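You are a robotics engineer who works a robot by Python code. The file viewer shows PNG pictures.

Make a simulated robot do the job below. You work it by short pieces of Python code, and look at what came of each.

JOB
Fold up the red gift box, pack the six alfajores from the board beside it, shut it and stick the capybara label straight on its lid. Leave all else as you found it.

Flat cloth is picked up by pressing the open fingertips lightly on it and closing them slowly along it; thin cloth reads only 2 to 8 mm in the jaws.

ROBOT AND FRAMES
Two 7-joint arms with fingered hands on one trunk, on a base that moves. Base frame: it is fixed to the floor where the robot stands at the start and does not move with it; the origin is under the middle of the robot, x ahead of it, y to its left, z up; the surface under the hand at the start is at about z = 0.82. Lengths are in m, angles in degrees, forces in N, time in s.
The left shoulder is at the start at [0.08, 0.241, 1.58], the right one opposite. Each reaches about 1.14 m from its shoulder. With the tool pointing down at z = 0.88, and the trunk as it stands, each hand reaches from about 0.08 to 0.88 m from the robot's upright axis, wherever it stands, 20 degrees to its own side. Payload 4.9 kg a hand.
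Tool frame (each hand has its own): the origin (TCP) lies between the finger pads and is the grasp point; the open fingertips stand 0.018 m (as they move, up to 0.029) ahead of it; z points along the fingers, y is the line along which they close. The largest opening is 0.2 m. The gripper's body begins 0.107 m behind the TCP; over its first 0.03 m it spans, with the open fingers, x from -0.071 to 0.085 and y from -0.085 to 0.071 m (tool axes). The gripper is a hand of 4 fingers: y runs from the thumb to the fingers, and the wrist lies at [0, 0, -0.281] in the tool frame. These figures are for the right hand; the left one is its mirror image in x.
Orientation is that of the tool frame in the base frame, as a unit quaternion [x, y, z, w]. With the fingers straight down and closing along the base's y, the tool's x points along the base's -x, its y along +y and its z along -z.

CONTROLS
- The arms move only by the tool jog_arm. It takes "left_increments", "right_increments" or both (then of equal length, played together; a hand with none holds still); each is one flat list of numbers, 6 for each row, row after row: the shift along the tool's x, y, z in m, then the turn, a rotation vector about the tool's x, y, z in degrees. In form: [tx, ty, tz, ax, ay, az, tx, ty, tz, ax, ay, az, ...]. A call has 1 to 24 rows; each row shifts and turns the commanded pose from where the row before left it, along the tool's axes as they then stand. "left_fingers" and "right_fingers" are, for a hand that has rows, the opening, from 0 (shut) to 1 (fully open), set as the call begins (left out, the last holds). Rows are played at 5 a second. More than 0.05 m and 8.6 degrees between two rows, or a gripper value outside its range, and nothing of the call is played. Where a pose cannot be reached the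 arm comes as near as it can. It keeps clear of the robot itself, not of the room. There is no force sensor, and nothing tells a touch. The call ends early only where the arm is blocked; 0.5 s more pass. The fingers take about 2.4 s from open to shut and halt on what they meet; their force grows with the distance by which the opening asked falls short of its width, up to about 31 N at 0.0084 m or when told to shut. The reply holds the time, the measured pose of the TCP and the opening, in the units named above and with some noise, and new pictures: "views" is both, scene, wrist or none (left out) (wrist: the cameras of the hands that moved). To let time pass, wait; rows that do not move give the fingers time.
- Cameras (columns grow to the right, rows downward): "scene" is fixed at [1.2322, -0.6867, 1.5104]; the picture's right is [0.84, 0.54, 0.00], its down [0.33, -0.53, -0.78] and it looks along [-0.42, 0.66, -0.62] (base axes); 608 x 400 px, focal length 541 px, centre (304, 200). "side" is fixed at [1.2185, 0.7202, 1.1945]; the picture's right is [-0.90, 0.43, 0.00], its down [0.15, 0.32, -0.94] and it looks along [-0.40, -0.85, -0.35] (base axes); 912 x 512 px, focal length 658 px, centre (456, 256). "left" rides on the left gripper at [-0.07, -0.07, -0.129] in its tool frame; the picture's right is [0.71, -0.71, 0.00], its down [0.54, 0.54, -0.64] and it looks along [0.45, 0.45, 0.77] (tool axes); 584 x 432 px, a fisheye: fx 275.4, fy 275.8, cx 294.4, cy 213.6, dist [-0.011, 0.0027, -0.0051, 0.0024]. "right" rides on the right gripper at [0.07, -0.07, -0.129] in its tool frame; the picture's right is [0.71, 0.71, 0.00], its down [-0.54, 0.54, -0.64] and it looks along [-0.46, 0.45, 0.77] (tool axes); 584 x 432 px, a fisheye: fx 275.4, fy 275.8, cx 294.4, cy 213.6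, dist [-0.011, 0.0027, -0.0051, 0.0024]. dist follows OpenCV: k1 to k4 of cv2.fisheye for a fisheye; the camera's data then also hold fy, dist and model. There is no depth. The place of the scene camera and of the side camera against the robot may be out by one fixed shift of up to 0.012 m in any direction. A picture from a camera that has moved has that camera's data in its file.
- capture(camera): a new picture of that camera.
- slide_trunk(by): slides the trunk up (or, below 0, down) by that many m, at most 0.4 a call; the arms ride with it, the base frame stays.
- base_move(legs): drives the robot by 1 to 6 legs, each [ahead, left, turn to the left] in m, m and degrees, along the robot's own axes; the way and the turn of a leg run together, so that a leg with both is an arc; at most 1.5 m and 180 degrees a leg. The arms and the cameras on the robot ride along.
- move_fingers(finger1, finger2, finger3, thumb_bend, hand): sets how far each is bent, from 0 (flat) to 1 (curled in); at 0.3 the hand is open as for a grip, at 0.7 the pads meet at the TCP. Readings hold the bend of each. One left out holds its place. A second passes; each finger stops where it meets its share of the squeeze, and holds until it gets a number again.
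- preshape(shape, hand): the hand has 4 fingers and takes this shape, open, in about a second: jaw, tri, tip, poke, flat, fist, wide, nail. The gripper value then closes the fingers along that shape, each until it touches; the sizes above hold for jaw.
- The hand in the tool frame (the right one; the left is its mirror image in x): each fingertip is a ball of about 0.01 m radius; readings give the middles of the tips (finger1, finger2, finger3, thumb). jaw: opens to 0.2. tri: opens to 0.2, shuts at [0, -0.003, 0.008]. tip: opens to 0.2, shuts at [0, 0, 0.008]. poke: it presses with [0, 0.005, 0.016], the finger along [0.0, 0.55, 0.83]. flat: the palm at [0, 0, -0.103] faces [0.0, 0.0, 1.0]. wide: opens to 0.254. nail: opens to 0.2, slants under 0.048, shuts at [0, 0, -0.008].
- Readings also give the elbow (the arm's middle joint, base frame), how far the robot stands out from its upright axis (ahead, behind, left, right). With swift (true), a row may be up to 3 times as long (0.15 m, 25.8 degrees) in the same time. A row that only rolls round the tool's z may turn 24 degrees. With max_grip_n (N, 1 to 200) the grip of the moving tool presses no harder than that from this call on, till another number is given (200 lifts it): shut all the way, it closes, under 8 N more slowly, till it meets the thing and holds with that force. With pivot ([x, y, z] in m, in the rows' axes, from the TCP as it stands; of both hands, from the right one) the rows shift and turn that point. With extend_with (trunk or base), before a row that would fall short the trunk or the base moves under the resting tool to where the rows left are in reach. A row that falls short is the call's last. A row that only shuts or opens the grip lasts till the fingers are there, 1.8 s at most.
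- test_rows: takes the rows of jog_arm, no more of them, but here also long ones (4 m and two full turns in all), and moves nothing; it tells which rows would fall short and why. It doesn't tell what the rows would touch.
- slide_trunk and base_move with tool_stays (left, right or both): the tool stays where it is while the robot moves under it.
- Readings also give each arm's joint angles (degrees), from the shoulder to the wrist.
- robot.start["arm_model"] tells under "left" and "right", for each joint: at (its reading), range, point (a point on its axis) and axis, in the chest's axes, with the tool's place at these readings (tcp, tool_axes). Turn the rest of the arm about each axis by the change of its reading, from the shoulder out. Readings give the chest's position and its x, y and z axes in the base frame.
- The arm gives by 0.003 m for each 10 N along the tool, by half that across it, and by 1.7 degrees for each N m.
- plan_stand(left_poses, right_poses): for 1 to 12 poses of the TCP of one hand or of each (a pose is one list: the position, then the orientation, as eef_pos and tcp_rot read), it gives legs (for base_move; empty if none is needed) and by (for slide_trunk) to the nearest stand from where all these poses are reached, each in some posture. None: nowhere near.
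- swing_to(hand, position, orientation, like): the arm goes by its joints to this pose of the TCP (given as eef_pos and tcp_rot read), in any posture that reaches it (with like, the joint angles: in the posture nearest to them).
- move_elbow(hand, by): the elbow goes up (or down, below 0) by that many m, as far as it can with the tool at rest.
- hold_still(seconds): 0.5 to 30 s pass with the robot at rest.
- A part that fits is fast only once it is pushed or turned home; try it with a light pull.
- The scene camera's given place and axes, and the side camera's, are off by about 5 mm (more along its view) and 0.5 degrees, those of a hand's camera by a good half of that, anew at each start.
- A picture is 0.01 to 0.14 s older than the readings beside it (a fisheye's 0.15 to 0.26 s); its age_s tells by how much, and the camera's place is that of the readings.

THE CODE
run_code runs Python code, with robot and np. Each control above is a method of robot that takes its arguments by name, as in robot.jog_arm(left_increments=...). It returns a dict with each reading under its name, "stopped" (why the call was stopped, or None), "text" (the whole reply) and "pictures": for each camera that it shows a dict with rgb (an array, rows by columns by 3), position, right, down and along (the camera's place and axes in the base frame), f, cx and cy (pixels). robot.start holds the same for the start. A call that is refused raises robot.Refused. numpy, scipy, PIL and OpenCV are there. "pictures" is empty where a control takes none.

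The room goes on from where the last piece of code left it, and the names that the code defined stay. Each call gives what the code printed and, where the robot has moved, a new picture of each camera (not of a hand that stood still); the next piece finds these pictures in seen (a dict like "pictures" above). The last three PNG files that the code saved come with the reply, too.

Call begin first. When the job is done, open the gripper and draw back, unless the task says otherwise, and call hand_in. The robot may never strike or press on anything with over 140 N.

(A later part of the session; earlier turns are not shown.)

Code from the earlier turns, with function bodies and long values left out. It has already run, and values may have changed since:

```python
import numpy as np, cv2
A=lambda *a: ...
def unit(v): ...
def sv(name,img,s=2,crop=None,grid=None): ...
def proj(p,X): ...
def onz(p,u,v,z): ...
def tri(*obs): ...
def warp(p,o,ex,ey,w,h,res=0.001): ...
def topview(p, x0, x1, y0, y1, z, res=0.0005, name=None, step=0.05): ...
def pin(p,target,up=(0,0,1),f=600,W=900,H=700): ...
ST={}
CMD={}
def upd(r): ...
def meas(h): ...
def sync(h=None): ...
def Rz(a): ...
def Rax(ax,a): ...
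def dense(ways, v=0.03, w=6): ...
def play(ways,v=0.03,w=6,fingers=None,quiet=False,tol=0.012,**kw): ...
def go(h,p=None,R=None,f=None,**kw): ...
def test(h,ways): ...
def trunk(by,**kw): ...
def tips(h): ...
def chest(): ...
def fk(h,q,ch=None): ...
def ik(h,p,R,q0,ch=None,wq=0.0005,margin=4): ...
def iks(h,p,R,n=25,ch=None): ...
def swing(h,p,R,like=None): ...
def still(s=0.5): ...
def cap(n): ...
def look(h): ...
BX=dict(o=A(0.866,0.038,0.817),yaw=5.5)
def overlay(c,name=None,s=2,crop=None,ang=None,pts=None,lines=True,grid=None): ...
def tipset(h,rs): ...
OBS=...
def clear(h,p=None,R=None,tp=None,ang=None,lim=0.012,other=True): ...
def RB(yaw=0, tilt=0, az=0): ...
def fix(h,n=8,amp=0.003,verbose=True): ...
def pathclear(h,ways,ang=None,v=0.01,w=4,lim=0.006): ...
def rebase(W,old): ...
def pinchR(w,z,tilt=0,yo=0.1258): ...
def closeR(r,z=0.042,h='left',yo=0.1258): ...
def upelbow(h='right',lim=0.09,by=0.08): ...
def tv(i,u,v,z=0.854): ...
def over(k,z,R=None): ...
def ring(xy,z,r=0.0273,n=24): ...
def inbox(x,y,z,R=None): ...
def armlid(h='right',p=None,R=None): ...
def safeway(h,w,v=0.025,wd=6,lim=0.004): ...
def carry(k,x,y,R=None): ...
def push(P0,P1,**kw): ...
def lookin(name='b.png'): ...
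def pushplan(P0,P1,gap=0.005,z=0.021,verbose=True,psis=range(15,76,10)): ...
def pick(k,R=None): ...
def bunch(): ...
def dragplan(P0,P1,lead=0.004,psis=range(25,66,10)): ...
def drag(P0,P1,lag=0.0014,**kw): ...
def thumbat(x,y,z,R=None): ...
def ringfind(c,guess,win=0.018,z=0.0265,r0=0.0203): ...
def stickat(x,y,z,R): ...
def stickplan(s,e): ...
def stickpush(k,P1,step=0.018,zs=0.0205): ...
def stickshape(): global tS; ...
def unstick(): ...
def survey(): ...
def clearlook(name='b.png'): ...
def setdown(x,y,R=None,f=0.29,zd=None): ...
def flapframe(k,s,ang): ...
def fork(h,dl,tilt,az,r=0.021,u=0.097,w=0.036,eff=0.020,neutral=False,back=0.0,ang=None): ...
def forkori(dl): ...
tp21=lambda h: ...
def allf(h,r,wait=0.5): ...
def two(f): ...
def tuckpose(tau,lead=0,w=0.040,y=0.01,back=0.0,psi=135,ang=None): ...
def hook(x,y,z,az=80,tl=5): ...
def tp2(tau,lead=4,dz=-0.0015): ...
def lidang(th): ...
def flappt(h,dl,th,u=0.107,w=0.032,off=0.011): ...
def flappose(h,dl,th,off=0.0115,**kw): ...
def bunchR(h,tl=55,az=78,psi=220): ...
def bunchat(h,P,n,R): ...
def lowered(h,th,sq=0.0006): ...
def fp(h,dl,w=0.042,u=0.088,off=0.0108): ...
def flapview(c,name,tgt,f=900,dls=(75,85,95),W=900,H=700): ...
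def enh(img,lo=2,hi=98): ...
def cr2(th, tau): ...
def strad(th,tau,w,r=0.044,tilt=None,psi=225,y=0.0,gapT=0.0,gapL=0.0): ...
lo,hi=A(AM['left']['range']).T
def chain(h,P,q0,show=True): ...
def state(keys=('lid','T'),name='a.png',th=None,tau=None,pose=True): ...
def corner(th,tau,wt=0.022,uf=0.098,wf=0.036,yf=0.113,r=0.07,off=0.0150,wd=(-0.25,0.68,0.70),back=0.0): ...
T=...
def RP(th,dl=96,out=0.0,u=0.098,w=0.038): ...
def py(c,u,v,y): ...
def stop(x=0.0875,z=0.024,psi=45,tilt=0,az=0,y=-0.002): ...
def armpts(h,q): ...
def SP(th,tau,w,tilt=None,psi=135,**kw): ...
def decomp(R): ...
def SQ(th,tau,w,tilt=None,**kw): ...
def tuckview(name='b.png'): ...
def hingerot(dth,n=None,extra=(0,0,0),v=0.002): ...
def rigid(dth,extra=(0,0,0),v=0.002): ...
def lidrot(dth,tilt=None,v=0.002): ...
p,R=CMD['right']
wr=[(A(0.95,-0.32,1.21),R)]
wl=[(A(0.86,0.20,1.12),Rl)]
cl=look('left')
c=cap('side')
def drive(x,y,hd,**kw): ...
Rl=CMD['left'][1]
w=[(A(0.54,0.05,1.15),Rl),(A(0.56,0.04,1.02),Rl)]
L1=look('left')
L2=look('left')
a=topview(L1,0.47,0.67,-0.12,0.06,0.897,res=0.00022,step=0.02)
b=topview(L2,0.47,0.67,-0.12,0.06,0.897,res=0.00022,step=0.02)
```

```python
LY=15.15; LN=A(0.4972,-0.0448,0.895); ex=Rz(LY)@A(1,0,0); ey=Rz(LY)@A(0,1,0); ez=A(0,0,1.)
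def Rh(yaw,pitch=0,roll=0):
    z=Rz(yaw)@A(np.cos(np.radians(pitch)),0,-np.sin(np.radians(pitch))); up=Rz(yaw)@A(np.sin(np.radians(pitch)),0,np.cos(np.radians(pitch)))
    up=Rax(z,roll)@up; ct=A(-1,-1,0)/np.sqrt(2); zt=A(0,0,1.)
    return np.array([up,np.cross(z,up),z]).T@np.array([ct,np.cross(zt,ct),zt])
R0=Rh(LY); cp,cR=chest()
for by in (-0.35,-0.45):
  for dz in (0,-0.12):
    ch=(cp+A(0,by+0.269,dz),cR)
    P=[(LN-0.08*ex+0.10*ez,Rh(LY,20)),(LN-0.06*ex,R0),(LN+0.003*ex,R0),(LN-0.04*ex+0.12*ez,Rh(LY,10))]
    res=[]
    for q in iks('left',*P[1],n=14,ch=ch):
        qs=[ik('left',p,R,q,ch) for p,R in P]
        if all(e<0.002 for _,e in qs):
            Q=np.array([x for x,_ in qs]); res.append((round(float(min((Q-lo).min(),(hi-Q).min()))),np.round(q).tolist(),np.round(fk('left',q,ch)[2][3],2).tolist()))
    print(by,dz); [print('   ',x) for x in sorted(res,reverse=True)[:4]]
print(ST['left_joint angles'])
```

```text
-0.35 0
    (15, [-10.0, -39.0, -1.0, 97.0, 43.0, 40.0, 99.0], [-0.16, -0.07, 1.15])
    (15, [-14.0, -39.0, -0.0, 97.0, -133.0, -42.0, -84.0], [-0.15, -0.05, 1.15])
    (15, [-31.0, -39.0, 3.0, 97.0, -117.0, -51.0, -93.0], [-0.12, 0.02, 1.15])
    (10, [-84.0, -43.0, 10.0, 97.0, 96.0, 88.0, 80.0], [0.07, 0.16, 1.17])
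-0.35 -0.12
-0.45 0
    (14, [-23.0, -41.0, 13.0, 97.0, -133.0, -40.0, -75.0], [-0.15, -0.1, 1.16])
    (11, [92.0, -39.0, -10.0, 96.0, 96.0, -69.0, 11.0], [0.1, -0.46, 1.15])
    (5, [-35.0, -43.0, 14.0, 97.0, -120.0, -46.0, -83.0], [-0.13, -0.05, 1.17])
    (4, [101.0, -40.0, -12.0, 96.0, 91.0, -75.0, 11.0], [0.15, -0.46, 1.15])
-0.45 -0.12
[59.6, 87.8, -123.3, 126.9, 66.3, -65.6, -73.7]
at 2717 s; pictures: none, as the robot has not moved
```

```python
X0,Y0,H0=ST['robot x, y, heading']
def chat(x,y,hd,dz=0):
    Q=Rz(hd-H0); return Q@(cp-A(X0,Y0,0))+A(x,y,dz),Q@cR
out=[]
for bx,by,hd in [(0.01,-0.45,30),(0.01,-0.6,45),(0.01,-0.6,20),(0.01,-0.7,60),(0.01,-0.7,30),(0.01,-0.55,70),(0.01,-0.75,80)]:
  for dz in (0,-0.15,-0.3):
    ch=chat(bx,by,hd,dz)
    P=[(LN-0.06*ex,R0),(LN+0.003*ex,R0),(LN-0.04*ex+0.12*ez,Rh(LY,15))]
    best=None
    for q0 in ([60,40,-100,100,-60,50,0],[60,40,-100,100,100,-60,-100],[30,20,-30,90,60,60,60],[30,20,-30,90,-110,-60,-100],[70,50,-120,100,30,60,60]):
        q,e=ik('left',*P[0],q0,ch,margin=12)
        if e>0.002: continue
        qs=[ik('left',p,R,q,ch,margin=12) for p,R in P]
        if all(e<0.002 for _,e in qs):
            Q=np.array([x for x,_ in qs]); m=round(float(min((Q-lo).min(),(hi-Q).min())))
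            if best is None or m>best[0]: best=(m,np.round(q).tolist(),np.round(fk('left',q,ch)[2][3],2).tolist())
    print(bx,by,hd,dz,best)
```

```text
0.01 -0.45 30 0 (26, [-40.0, -25.0, 13.0, 91.0, 31.0, 26.0, 112.0], [-0.19, -0.17, 1.1])
0.01 -0.45 30 -0.15 None
0.01 -0.45 30 -0.3 None
0.01 -0.6 45 0 (32, [64.0, -13.0, -50.0, 78.0, 101.0, -45.0, 15.0], [-0.05, -0.44, 1.08])
0.01 -0.6 45 -0.15 (23, [18.0, -13.0, -17.0, 104.0, 84.0, -31.0, 48.0], [-0.12, -0.43, 0.93])
0.01 -0.6 45 -0.3 (13, [22.0, -11.0, -22.0, 123.0, 54.0, -38.0, 83.0], [-0.1, -0.42, 0.77])
0.01 -0.6 20 0 (30, [-58.0, -36.0, 37.0, 87.0, 42.0, 32.0, 120.0], [-0.16, -0.18, 1.14])
0.01 -0.6 20 -0.15 (12, [-47.0, -41.0, 37.0, 113.0, 59.0, 13.0, 101.0], [-0.22, -0.2, 1.01])
0.01 -0.6 20 -0.3 None
0.01 -0.7 60 0 (34, [33.0, 38.0, -107.0, 56.0, 49.0, 36.0, 134.0], [-0.13, -0.24, 1.16])
0.01 -0.7 60 -0.15 (43, [26.0, 7.0, -42.0, 85.0, 93.0, -29.0, 47.0], [-0.12, -0.43, 0.93])
0.01 -0.7 60 -0.3 (33, [39.0, 12.0, -57.0, 104.0, 62.0, -31.0, 88.0], [-0.14, -0.39, 0.79])
0.01 -0.7 30 0 (13, [87.0, 42.0, -130.0, 75.0, -123.0, -39.0, -58.0], [-0.14, -0.19, 1.17])
0.01 -0.7 30 -0.15 (25, [34.0, -10.0, -6.0, 101.0, 87.0, -43.0, 48.0], [-0.05, -0.49, 0.92])
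0.01 -0.7 30 -0.3 (15, [92.0, 67.0, -124.0, 120.0, -66.0, -29.0, -104.0], [-0.22, -0.09, 1.02])
0.01 -0.55 70 0 (21, [27.0, 30.0, -109.0, 67.0, 57.0, 32.0, 115.0], [-0.17, -0.18, 1.13])
0.01 -0.55 70 -0.15 (34, [11.0, -3.0, -43.0, 94.0, 83.0, -23.0, 50.0], [-0.16, -0.39, 0.92])
0.01 -0.55 70 -0.3 (24, [45.0, 1.0, -80.0, 113.0, 44.0, -30.0, 96.0], [-0.16, -0.36, 0.77])
0.01 -0.75 80 0 None
0.01 -0.75 80 -0.15 (31, [9.0, 55.0, -105.0, 61.0, -119.0, -28.0, -43.0], [-0.16, -0.27, 1.11])
0.01 -0.75 80 -0.3 (48, [10.0, 34.0, -59.0, 82.0, 88.0, -18.0, 77.0], [-0.18, -0.36, 0.86])
at 2717 s; pictures: none, as the robot has not moved
```

```python
go('left',A(0.42,0.22,1.13),v=0.03,f=0.25,quiet=True)
p,R=CMD['right']; w=[(A(0.45,-0.66,1.22),R)]; test('right',w); play({'right':w},v=0.03,quiet=True)
drive(0.01,-0.42,15)
trunk(0.05)
print(ST['left_joint angles'],ST['right_joint angles'],meas('left')[0],meas('right')[0])
pg=A(0.40,0.12,1.12); Rg=Rh(LY+15,10)
for q0 in ([-20,-20,5,95,40,35,105],[-14,-39,0,97,-133,-42,-84]):
    qg,e=ik('left',pg,Rg,q0); print(np.round(qg),e)
    qa=A(ST['left_joint angles'])
    print([np.round(fk('left',qa+(qg-qa)*t)[0],2).tolist() for t in np.linspace(0,1,7)])
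    chain('left',[(LN-0.08*ex+0.12*ez,Rh(LY,10)),(LN-0.06*ex,R0),(LN+0.003*ex,R0)],qg)
```

```text
every row is in reach
right fingertips at the last pose, as now bent (base frame): [[0.427, -0.677, 1.211], [0.435, -0.637, 1.214], [0.476, -0.645, 1.214], [0.467, -0.687, 1.211]]
None [0.0143, -0.4167, 14.3] [0.287 0.16  1.128] [ 0.533 -0.688  1.222]
trunk [-0.587, 0.253] None
[89.9, 107.6, -118.6, 132.0, 84.2, -57.2, -107.7] [87.9, 107.1, -102.0, 137.5, 95.1, -65.7, -76.3] [0.2886 0.1592 1.1787] [ 0.5349 -0.6879  1.2692]
[ 14. -35.   9. 129.  26. -15. 114.] 2.9844911067958896e-06
[[0.28, 0.16, 1.18], [0.54, -0.05, 1.28], [0.65, -0.18, 1.48], [0.67, -0.14, 1.61], [0.66, -0.02, 1.55], [0.59, 0.07, 1.33], [0.4, 0.12, 1.12]]
    [-0.0, -41.0, -1.0, 117.0, 23.0, 4.0, 112.0] e 0.0000 marg 25 [-0.23 -0.23  1.2 ]
    [-11.0, -28.0, 3.0, 85.0, 17.0, 34.0, 122.0] e 0.0000 marg 38 [-0.15 -0.17  1.16]
    [-12.0, -22.0, 5.0, 81.0, 16.0, 31.0, 123.0] e 0.0000 marg 44 [-0.1  -0.17  1.14]
[ -51.  -53.   31.  129.  -61.  -42. -132.] 5.073809316281118e-06
[[0.28, 0.16, 1.18], [0.6, -0.11, 1.31], [0.69, -0.29, 1.52], [0.72, -0.28, 1.55], [0.69, -0.22, 1.33], [0.52, -0.09, 1.1], [0.4, 0.12, 1.12]]
    [-58.0, -46.0, 15.0, 117.0, -83.0, -44.0, -120.0] e 0.0000 marg 20 [-0.18  0.05  1.23]
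    [-72.0, -35.0, 18.0, 85.0, -104.0, -59.0, -90.0] e 0.0000 marg 31 [-0.08  0.03  1.18]
    [-76.0, -31.0, 27.0, 81.0, -105.0, -54.0, -89.0] e 0.0000 marg 31 [-0.05  0.02  1.17]
at 2726 s; pictures: scene, right, left, side
```

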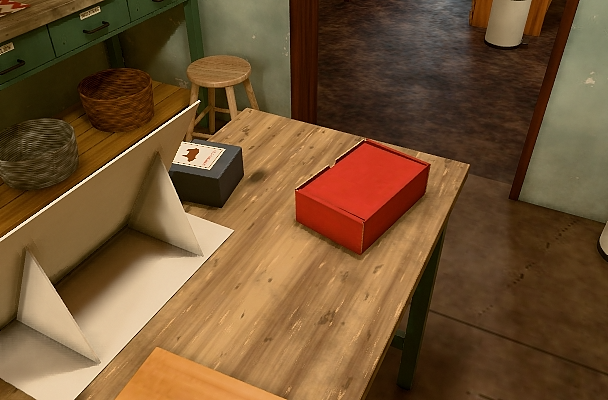

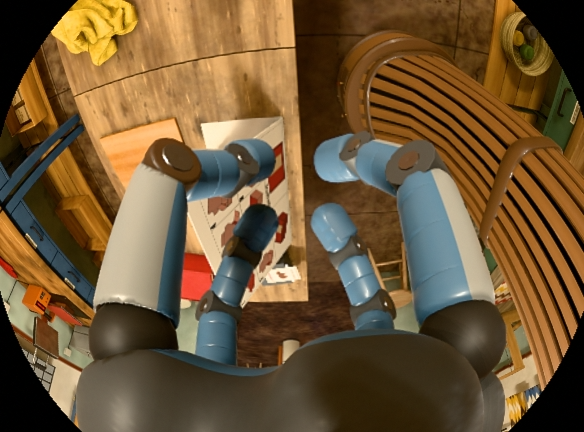

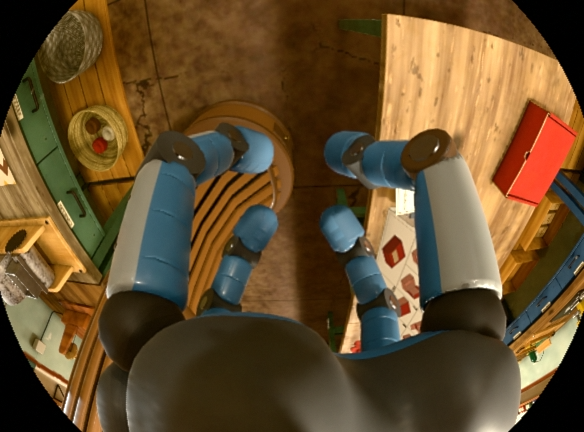

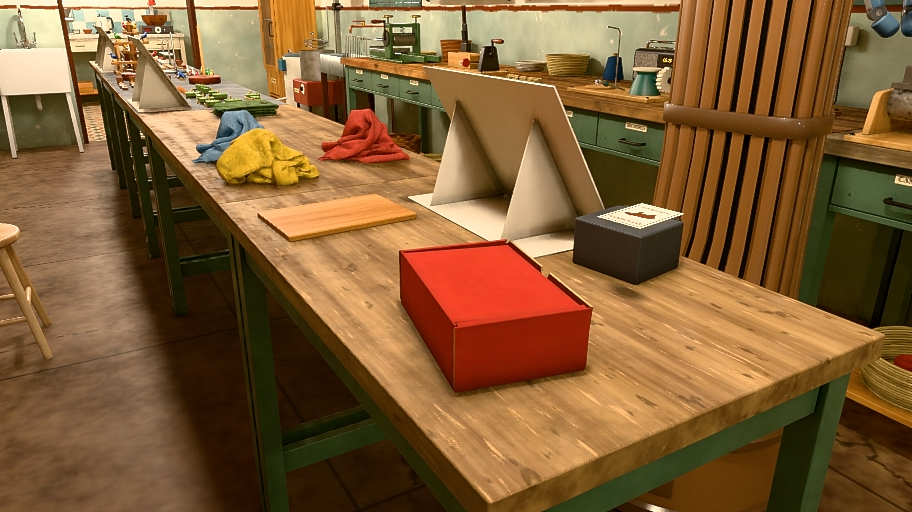

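```python
pg=A(0.38,0.38,1.18); Rg=Rh(55,20)
qg,e=ik('left',pg,Rg,[35,0,0,110,0,-20,130]); print(np.round(qg),e)
try:
    swing('left',pg,Rg,like=qg)
except robot.Refused as ex: print('refused',ex)
```

```text
[ 39.  -5.   4. 123.   4. -48. 132.] 8.220523546929875e-07
None
left t 2741.2 p [0.3808 0.3783 1.1808] err mm [0. 0. 0.] rot 0.0 gap 0.0509 q [-34.2, 47.0, 113.4, 123.3, 19.3, -60.5, 66.9]
elbow [0.3374, -0.233, 1.2516]
at 2741 s; pictures: scene, left, side
```

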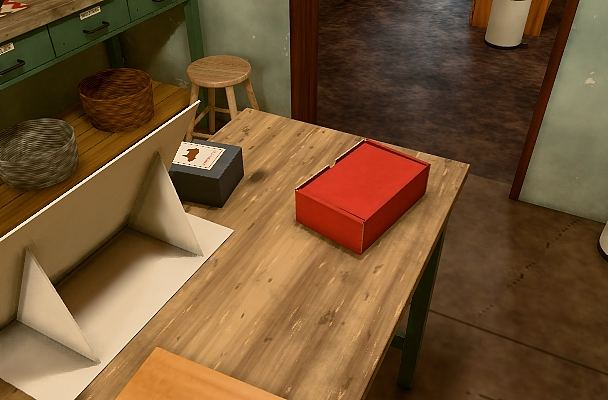

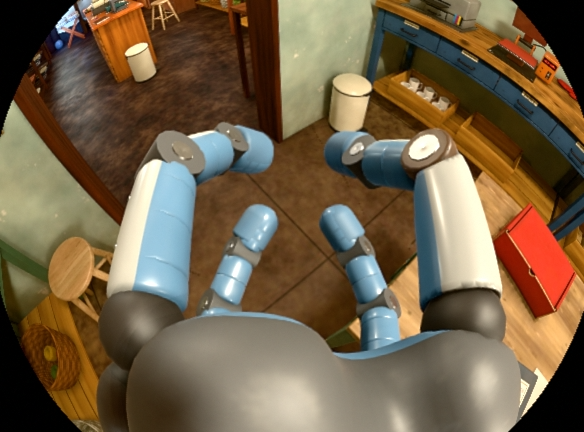

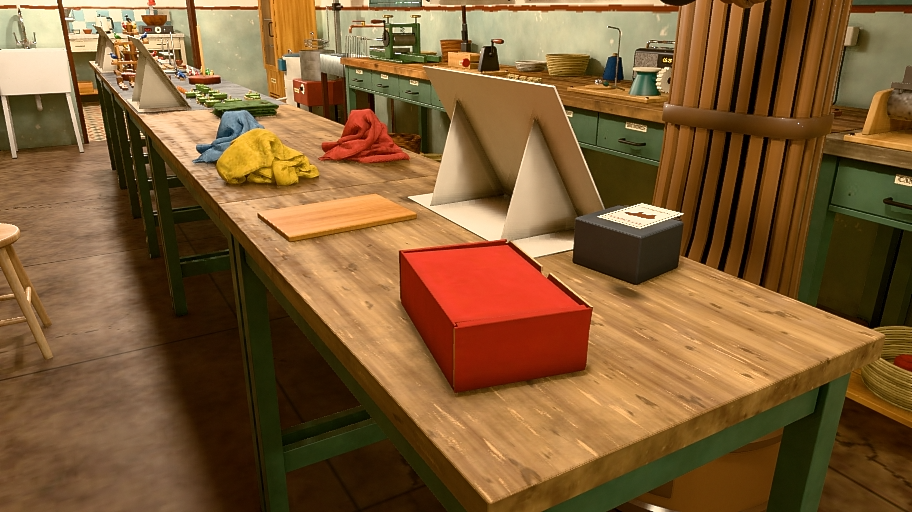

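```python
try:
    swing('left',pg,Rg,like=[39,-5,4,123,4,-48,132])
except robot.Refused as ex: print('refused',ex)
```

```text
None
left t 2742.1 p [0.3809 0.3784 1.1807] err mm [0. 0. 0.] rot 0.0 gap 0.0509 q [-34.2, 47.0, 113.4, 123.3, 19.3, -60.5, 66.9]
elbow [0.3384, -0.2336, 1.2513]
at 2742 s; pictures: scene, side
```

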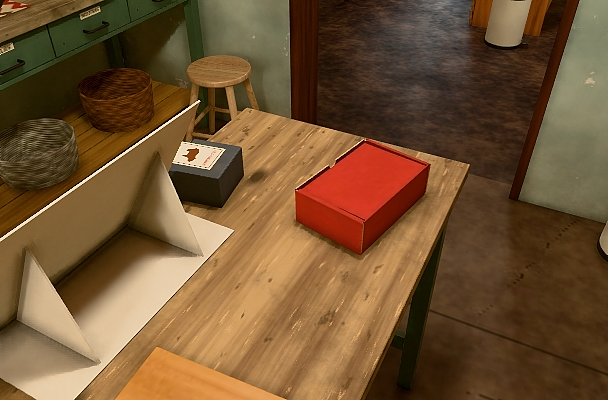

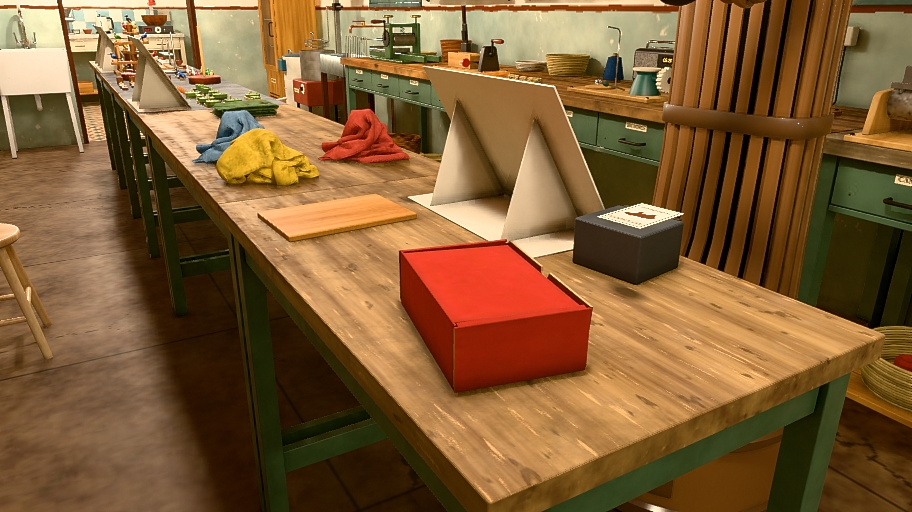

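```python
r=upd(robot.move_elbow(hand='left',by=-0.15)); still(0.5); sync('left'); print(r['stopped'],ST['left_joint angles'],ST['left_elbow'])
w=[(A(0.40,0.16,1.08),Rh(35,12)),(LN-0.09*ex+0.07*ez,Rh(LY,5)),(LN-0.06*ex,R0),(LN+0.003*ex,R0)]
test('left',w); d=dense({'left':w},0.04,6)['left']; qs=chain('left',d,ST['left_joint angles'],False); print([np.round(q).tolist() for q in qs[::3]],np.round(qs[-1]),np.round(fk('left',qs[-1])[2][3],2))
```

```text
None [-66.4, 12.9, 118.8, 123.3, 10.2, -49.7, 113.7] [0.1061, -0.2036, 1.1277]
left hand would fall short: row 1, 2, 3, 4 (row 1: joint 3 at its end (1 is at the shoulder); short by 0.009 m and 1.0 degrees; another posture of the arm reaches the last pose; with extend_with the robot looks for a place from which the rows are in reach)
left fingertips at the last pose, as now bent (base frame): [[0.5, -0.018, 0.92], [0.5, -0.018, 0.871], [0.513, -0.065, 0.87], [0.513, -0.065, 0.919]]
[[-72.0, 18.0, 126.0, 124.0, 16.0, -47.0, 104.0], [-84.0, 30.0, 143.0, 125.0, 38.0, -45.0, 77.0], [-56.0, 52.0, 143.0, 123.0, 50.0, -72.0, 38.0], [-59.0, 50.0, 143.0, 119.0, 48.0, -79.0, 36.0], [-62.0, 45.0, 143.0, 108.0, 51.0, -86.0, 29.0], [-94.0, 22.0, 143.0, 55.0, 124.0, -67.0, -23.0]] [-92.  28. 143.  71. 109. -56. -10.] [ 0.09 -0.34  1.16]
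at 2745 s; pictures: scene, side
```

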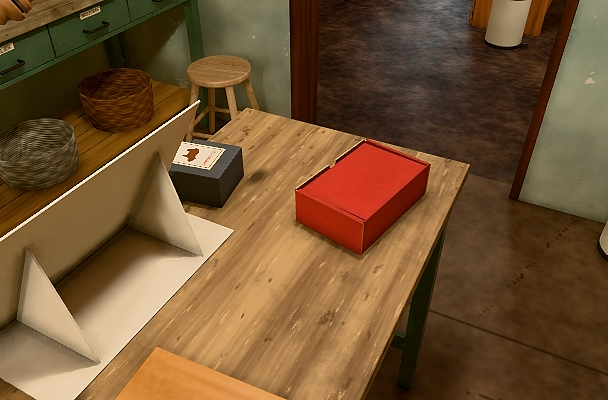

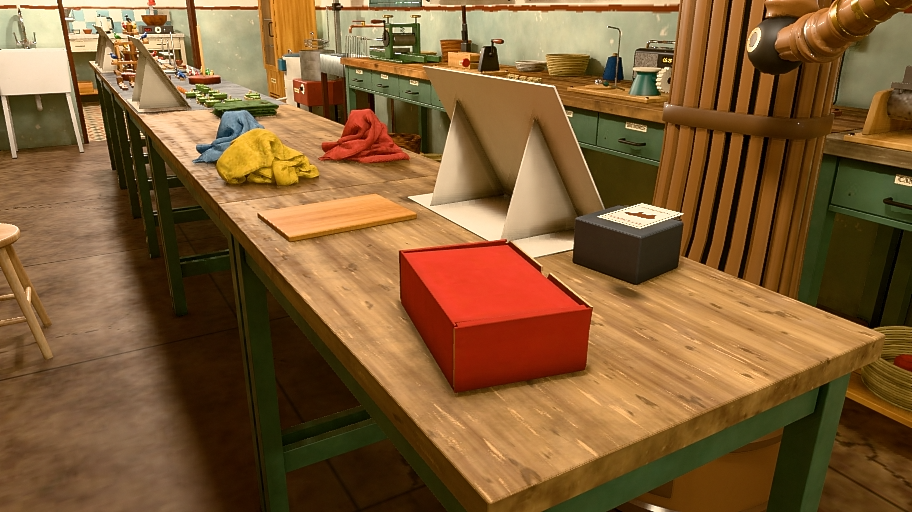

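```python
for pg,Rg,q0 in [(A(0.50,0.40,1.16),Rh(45,15),[30,15,0,100,0,-40,130]),(A(0.42,0.30,1.10),Rh(45,10),[10,-15,20,110,0,-20,130])]:
    qg,e=ik('left',pg,Rg,q0); print(np.round(qg),e,np.round(fk('left',qg)[2][3],2))
    qa=A(ST['left_joint angles']); print([np.round(fk('left',qa+(qg-qa)*t)[0],2).tolist() for t in np.linspace(0,1,5)])
pg,Rg=A(0.50,0.40,1.16),Rh(45,15); qg,e=ik('left',pg,Rg,[30,15,0,100,0,-40,130])
try:
    swing('left',pg,Rg,like=qg)
except robot.Refused as ex: print('refused',ex)
```

```text
[ 35.   4.   3. 107.  13. -36. 122.] 8.784208759177811e-07 [ 0.07 -0.11  1.13]
[[0.37, 0.38, 1.18], [0.42, 0.4, 1.22], [0.46, 0.42, 1.24], [0.48, 0.42, 1.21], [0.5, 0.4, 1.16]]
[ 11. -17.  21. 114.   6. -18. 135.] 1.9230792836421287e-07 [-0.06 -0.19  1.13]
[[0.37, 0.38, 1.18], [0.4, 0.41, 1.25], [0.42, 0.41, 1.25], [0.42, 0.38, 1.19], [0.42, 0.3, 1.1]]
None
left t 2751.9 p [0.5011 0.4    1.16  ] err mm [0. 0. 0.] rot 0.0 gap 0.0509 q [27.1, 3.0, 11.8, 107.9, 13.1, -36.6, 121.6]
elbow [0.0698, -0.1126, 1.1259]
at 2752 s; pictures: scene, left, side
```

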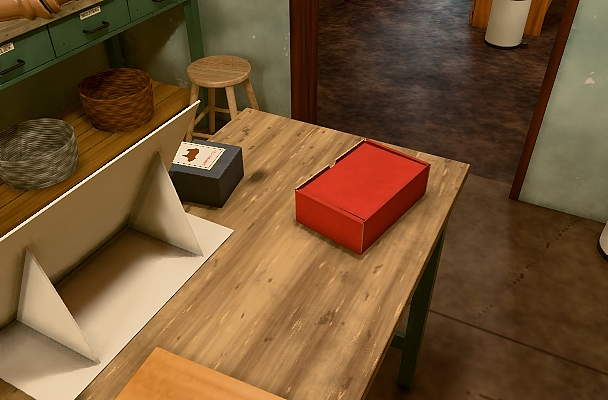

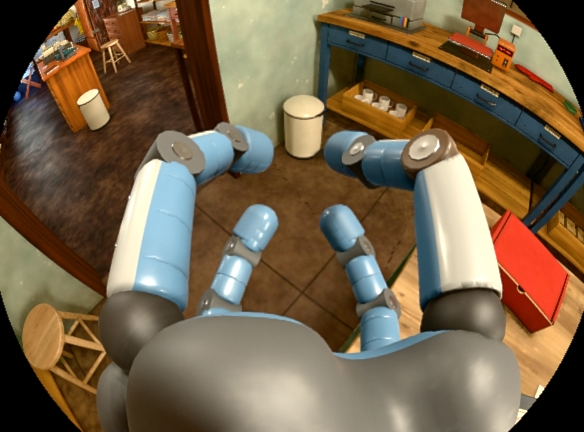

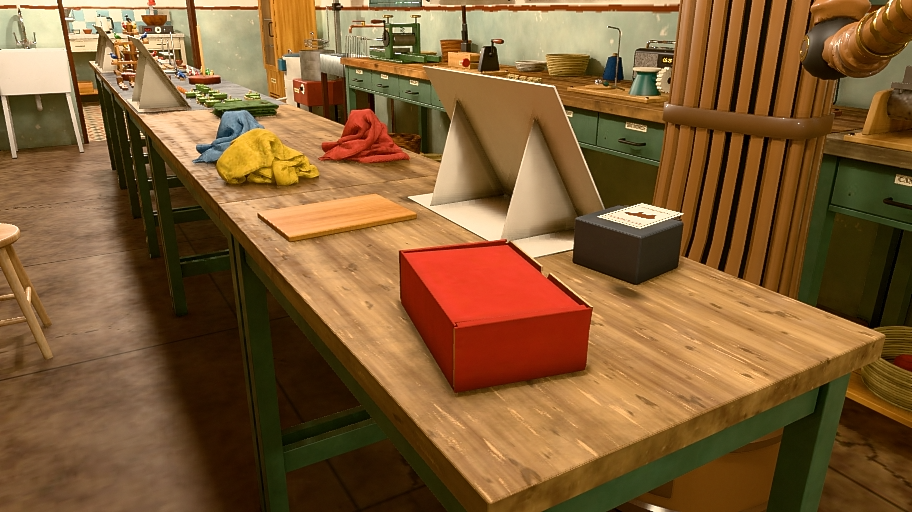

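```python
w=[(A(0.45,0.14,1.02),Rh(32,8)),(LN-0.07*ex+0.05*ez+0.02*ey,Rh(LY+3,2)),(LN-0.06*ex,R0)]
r=test('left',w+[(LN+0.003*ex,R0)]); d=dense({'left':w},0.04,6)['left']; qs=chain('left',d,ST['left_joint angles'],False); print([np.round(q).tolist() for q in qs[::3]],np.round(qs[-1]),np.round([fk('left',q)[2][3] for q in qs[::3]],2))
OBS['block']=np.array([[.646,-.061,.895],[.617,.049,.895],[.512,.021,.895],[.541,-.089,.895]])
print(pathclear('left',w))
if 'every row' in r['text']:
    play({'left':w},v=0.025,w=5); fix('left'); print(ST['left_elbow'],ST['stands out'])
    L3=look('left'); a=topview(L3,0.47,0.67,-0.12,0.06,0.895,res=0.00022,step=0.02); a.save('a.png')
```

```text
every row is in reach
left fingertips at the last pose, as now bent (base frame): [[0.498, -0.019, 0.921], [0.498, -0.019, 0.872], [0.511, -0.067, 0.871], [0.511, -0.066, 0.921]]
[[26.0, -1.0, 11.0, 109.0, 14.0, -33.0, 121.0], [22.0, -13.0, 9.0, 111.0, 20.0, -21.0, 116.0], [13.0, -24.0, 9.0, 110.0, 25.0, -6.0, 113.0], [2.0, -30.0, 8.0, 106.0, 25.0, 9.0, 115.0], [-6.0, -34.0, 4.0, 100.0, 22.0, 22.0, 117.0], [-13.0, -28.0, 3.0, 85.0, 19.0, 35.0, 121.0]] [-13. -28.   3.  85.  19.  35. 121.] [[ 0.04 -0.14  1.12]
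 [-0.03 -0.2   1.13]
 [-0.1  -0.22  1.14]
 [-0.16 -0.21  1.16]
 [-0.19 -0.2   1.17]
 [-0.15 -0.17  1.16]]
{}
left t 2757.8 p [ 0.4366 -0.0582  0.8952] err mm [-2.7  2.3  0.2] rot 0.2 gap 0.0509 q [-18.9, -29.3, 5.9, 85.2, 24.7, 35.8, 117.6]
fix left [-2.2  1.4  0.9] [-0.12  0.06 -0.3 ] sd [0.7 1.1 0.6] [0.15 0.09 0.17]
[-0.1534, -0.147, 1.1586] [0.525, 0.3, 0.368, 0.761]
at 2768 s; pictures: scene, left, side, a.png
```

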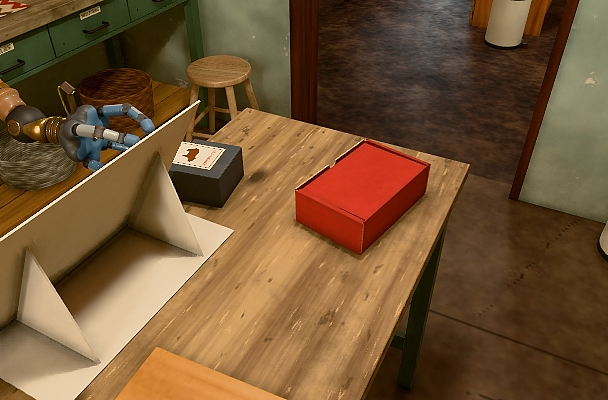

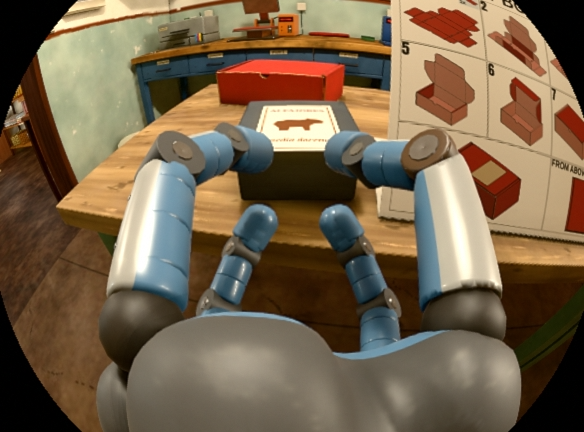

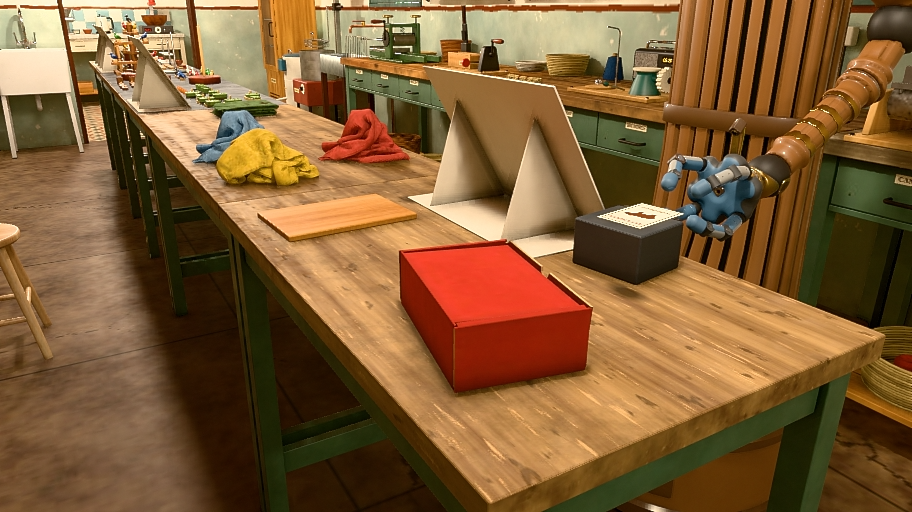

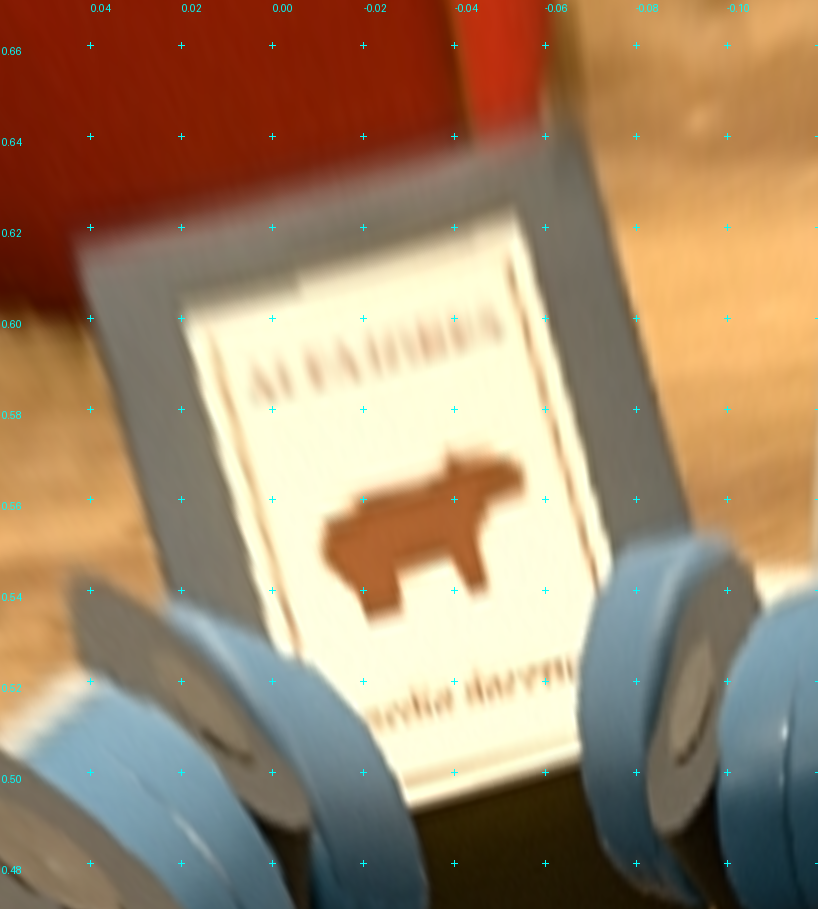

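```python
def tv(c,u,v,z,x1=0.67,y1=0.06,res=0.00022): return (c,*proj(c,A(x1-v*res,y1-u*res,z)))
for nm,a,b,c3 in [('ear',(434,458),(438,466),(452,450)),('hind foot',(356,627),(358,631),(370,624)),('front foot',(472,598),(474,600),(487,592)),('far L',(175,330),None,(183,312)),('far R',(505,241),(509,246),(515,212))]:
    obs=[tv(L1,*a,0.897),tv(L3,*c3,0.895)]+([tv(L2,*b,0.897)] if b else [])
    print(nm,*tri(*obs))
cs=[cap('scene'),cap('side')]
out=[]
P4=[A(0.5974,0.0215,0.897),A(0.617,-0.0511,0.897),A(0.5076,-0.081,0.897),A(0.4878,-0.0078,0.897)]
c=cs[1]; u,v=proj(c,LN); overlay(c,'a.png',7,(int(u-80),int(v-70),int(u+80),int(v+50)),pts=P4+list(tips('left')),lines=False)
o=OBS['card']; e1=unit(o[1]-o[0]); e2=unit(o[3]-o[0]); sv('b.png',warp(L3,o[0],e1,e2,0.42,0.32,0.0004),1)
```

```text
ear [ 0.569  -0.0384  0.8945] [0.001, 0.0018, 0.001]
hind foot [ 0.5318 -0.0205  0.8946] [0.0006, 0.0013, 0.0007]
front foot [ 0.5384 -0.0462  0.8947] [0.0008, 0.0013, 0.0006]
far L [0.5981 0.0196 0.8955] [0.0012, 0.0012]
far R [ 0.6171 -0.0531  0.8959] [0.001, 0.0014, 0.0007]
at 2768 s; pictures: a.png, b.png
```

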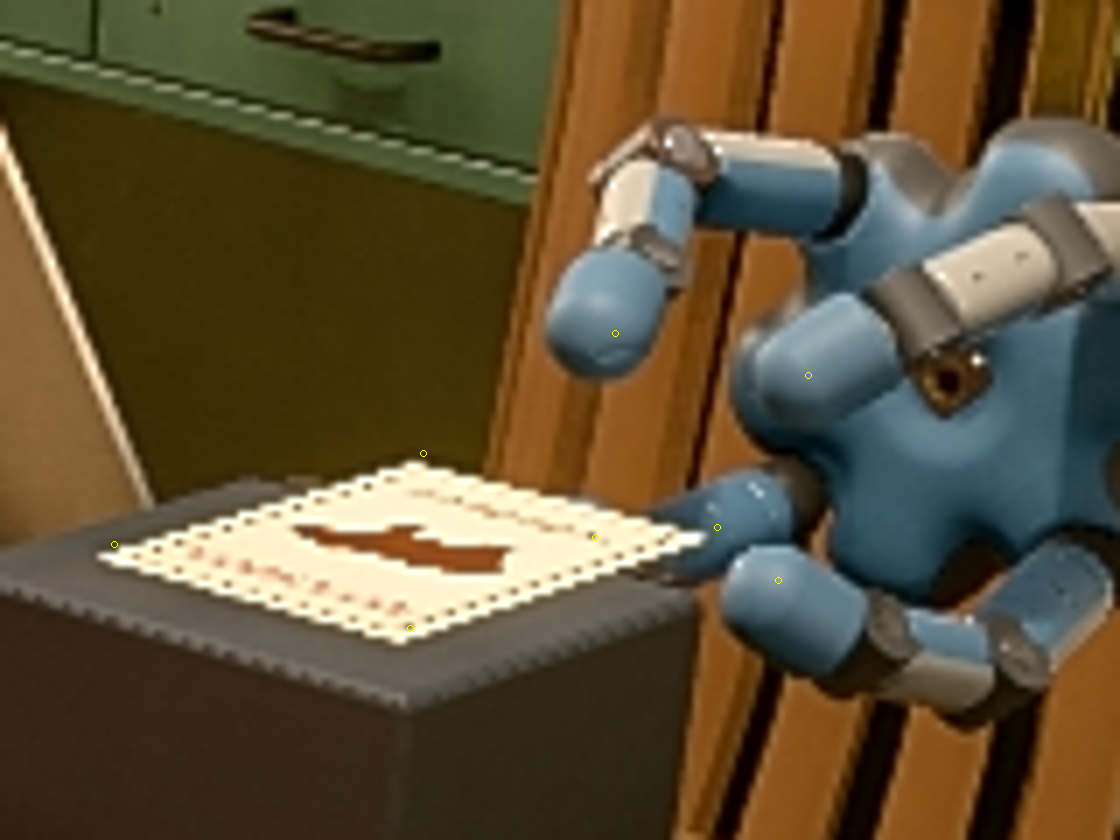

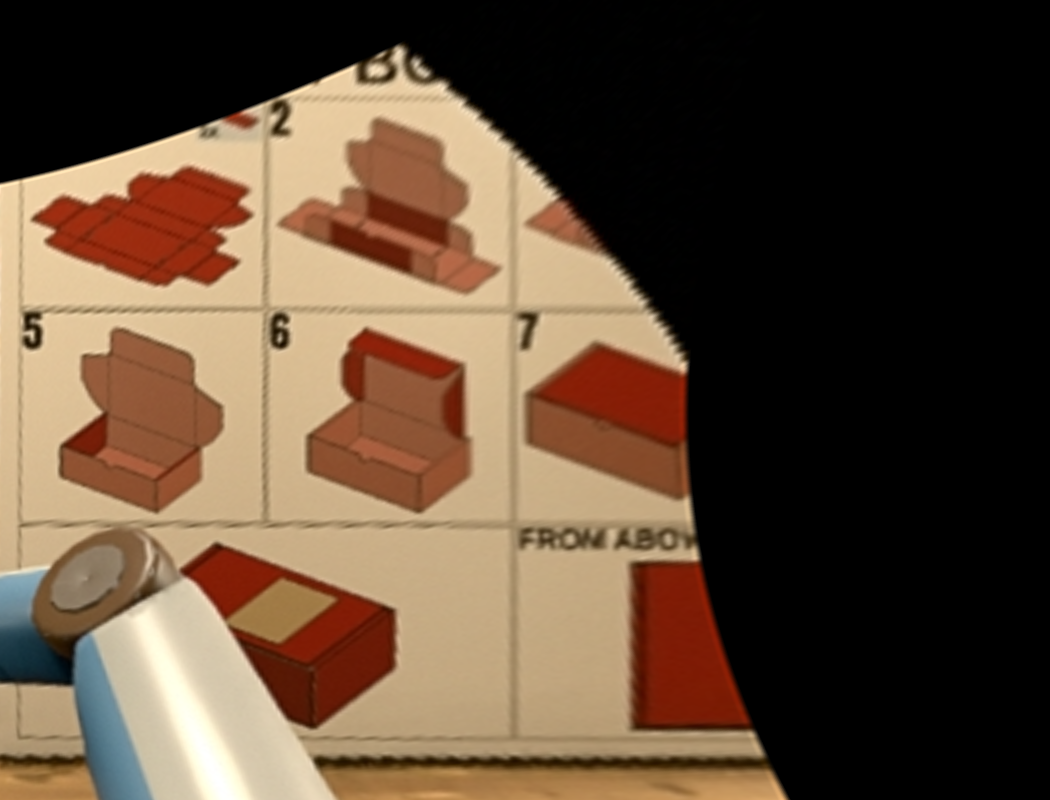

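```python
print(decomp(CMD['right'][1]))
best=[]
for psi in (315,345,20):
  for tgt,tl,az in [(A(0.47,-0.50,0.97),15,-90),(A(0.47,-0.52,0.95),30,-110)]:
    R=Rz(-BX['yaw'])@RB(psi,tl,az)
    w=[(A(0.45,-0.66,1.15),R),(tgt,R)]
    d=dense({'right':w},0.05,8)['right']; qs=chain('right',d,ST['right_joint angles'],False)
    print(psi,tl,np.round(qs[-1]),np.round(np.linalg.norm(fk('right',qs[-1])[0]-tgt),4),np.round(tgt+R@A(0.07,-0.07,-0.129),2),clear('right',tgt,R,tipset('right',[0.09]*4)))
```

```text
(np.float64(54.0), np.float64(4.1), np.float64(-84.7))
315 15 [  75.   65. -129.  126.   49.  -63.   34.] 0.0 [ 0.37 -0.53  1.09] {}
315 30 [  94.   62. -138.  125.   40.  -45.   21.] 0.0 [ 0.35 -0.58  1.04] {}
345 15 [  75.   65. -129.  126.   49.  -63.    4.] 0.0 [ 0.38 -0.58  1.08] {}
345 30 [  94.   62. -138.  125.   40.  -45.   -9.] 0.0 [ 0.37 -0.62  1.02] {}
20 15 [  74.   66. -129.  126.   49.  -62.  -31.] 0.0 [ 0.43 -0.62  1.07] {}
20 30 [  94.   62. -138.  125.   40.  -45.  -44.] 0.0 [ 0.41 -0.66  1.01] {}
at 2768 s; pictures: none, as the robot has not moved
```

```python
R=Rz(-BX['yaw'])@RB(325,20,-110)
w=[(A(0.45,-0.66,1.15),R),(A(0.47,-0.47,0.96),R)]
r=test('right',w); print(pathclear('right',w),clear('right',*w[-1],tipset('right',[0.09]*4)))
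if 'every row' in r['text']:
    play({'right':w},v=0.03,w=7,fingers={'right':0.8}); still(1.0)
    CR=look('right'); print(CR['position'])
    sv('b.png',warp(CR,o[0]+0.17*e2+0.0*e1,e1,e2,0.44,0.16,0.00025),1,grid=100)
```

```text
every row is in reach
right fingertips at the last pose, as now bent (base frame): [[0.447, -0.45, 0.956], [0.487, -0.444, 0.963], [0.496, -0.483, 0.951], [0.454, -0.49, 0.944]]
{} {}
right t 2772.8 p [ 0.4683 -0.4721  0.9618] err mm [-1.7 -2.1  1.8] rot 0.4 gap 0.1595 q [79.7, 59.2, -132.7, 127.9, 36.5, -62.1, 24.9]
[ 0.3547 -0.5275  1.0613]
at 2774 s; pictures: scene, right, side, b.png
```

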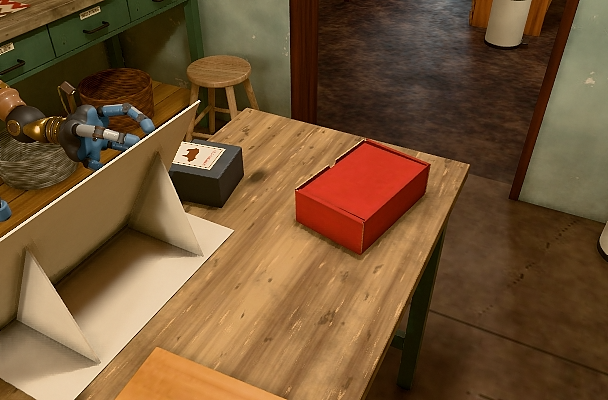

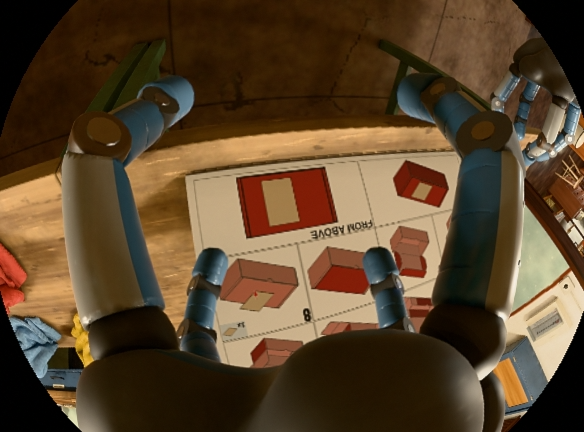

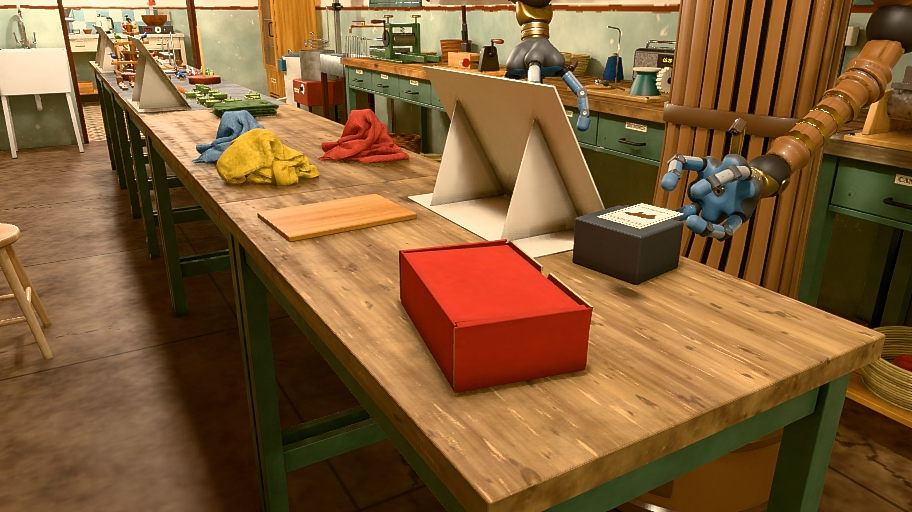

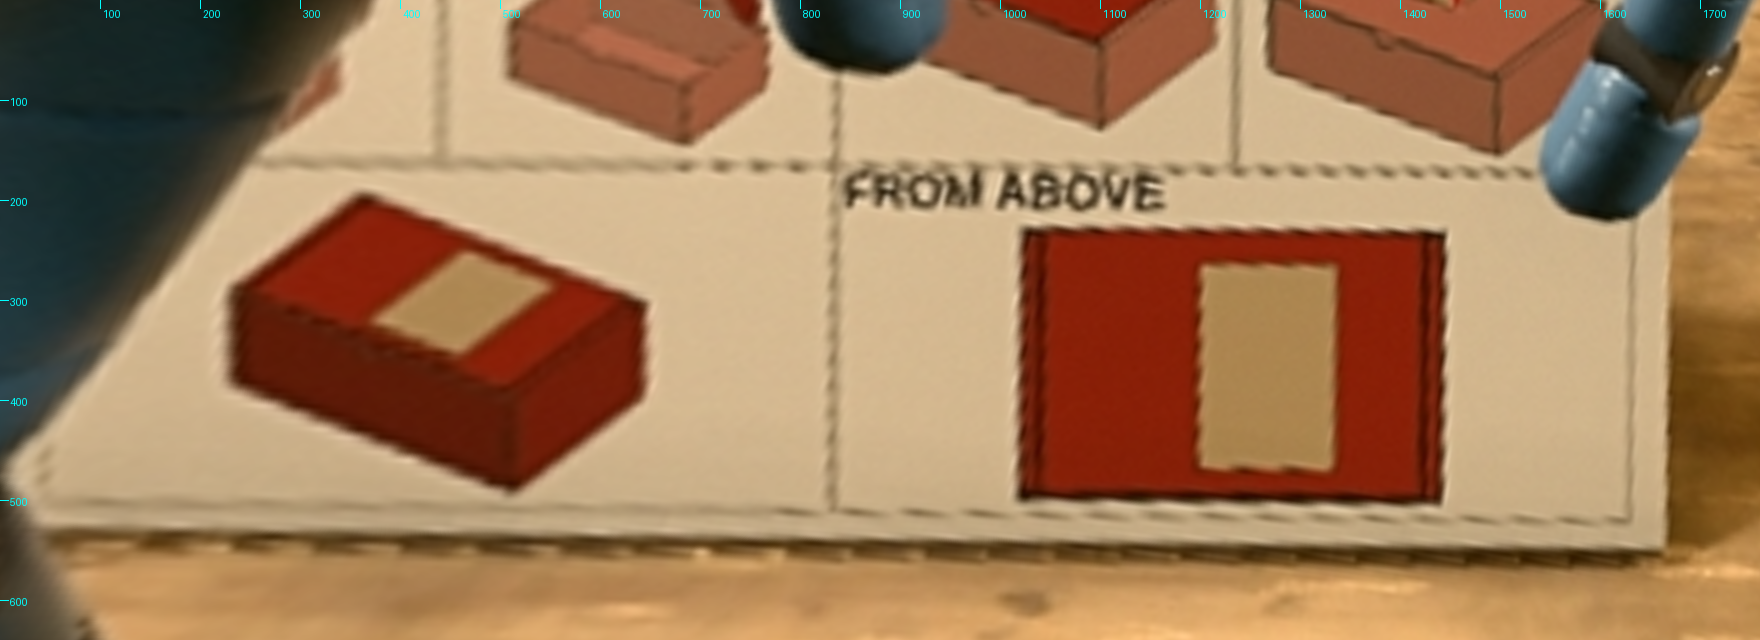

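```python
play({'right':[(A(0.43,-0.60,1.10),CMD['right'][1]),(A(0.47,-0.66,1.20),CMD['right'][1])]},v=0.03,fingers={'right':0.2},quiet=True)
LN=A(0.4972,-0.0458,0.8948)
go('left',LN-0.012*ex,R0,v=0.008,f=0.16); fix('left')
go('left',LN+0.0015*ex,R0,v=0.003); still(0.5)
T=tips('left'); print(np.round(np.c_[(T-LN)@ex,(T-LN)@ey,(T-LN)@ez]*1000,1))
c=cap('side'); u,v=proj(c,LN); overlay(c,'a.png',8,(int(u-70),int(v-50),int(u+70),int(v+50)),lines=False)
L4=look('left'); sv('b.png',pin(L4,LN+0.03*ex,f=900,W=900,H=700)['rgb'],1)
```

```text
STOP None
time: 2777.0
left_eef_pos: [0.4386, -0.0625, 0.8948]
left_tcp_rot: [-0.354, 0.614, -0.182, 0.682]
left_finger_gap: 0.0509
left_shape: jaw
left_bend: [0.6, 0.6, 0.6, 0.6]
left_fingertips: [[-0.0352, 0.0, 0.0081], [-0.0004, 0.0342, 0.0083], [0.0347, 0.0008, 0.0074], [-0.0003, -0.035, 0.0088]]
left_joint angles: [-17.8, -29.1, 4.8, 85.2, 24.6, 35.7, 117.1]
left_elbow: [-0.1574, -0.1518, 1.1582]
right_eef_pos: [0.4309, -0.598, 1.0984]
right_tcp_rot: [0.295, 0.94, 0.172, 0.005]
right_finger_gap: 0.0383
right_shape: jaw
right_bend: [0.62, 0.63, 0.63, 0.62]
right_fingertips: [[0.0288, -0.0002, 0.0079
right t 2777.0 p [ 0.4309 -0.598   1.0984] err mm [ -39.1   62.  -101.6] rot 0.4 gap 0.0383 q [95.1, 81.5, -128.8, 146.7, 51.0, -57.7, 18.8]
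Traceback (most recent call last):
  File "code267", line 1, in <module>
    play({'right':[(A(0.43,-0.60,1.10),CMD['right'][1]),(A(0.47,-0.66,1.20),CMD['right'][1])]},v=0.03,fingers={'right':0.2},quiet=True)
    ~~~~^^^^^^^^^^^^^^^^^^^^^^^^^^^^^^^^^^^^^^^^^^^^^^^^^^^^^^^^^^^^^^^^^^^^^^^^^^^^^^^^^^^^^^^^^^^^^^^^^^^^^^^^^^^^^^^^^^^^^^^^^^^^^^^
Halt
at 2777 s; pictures: scene, right, side
```

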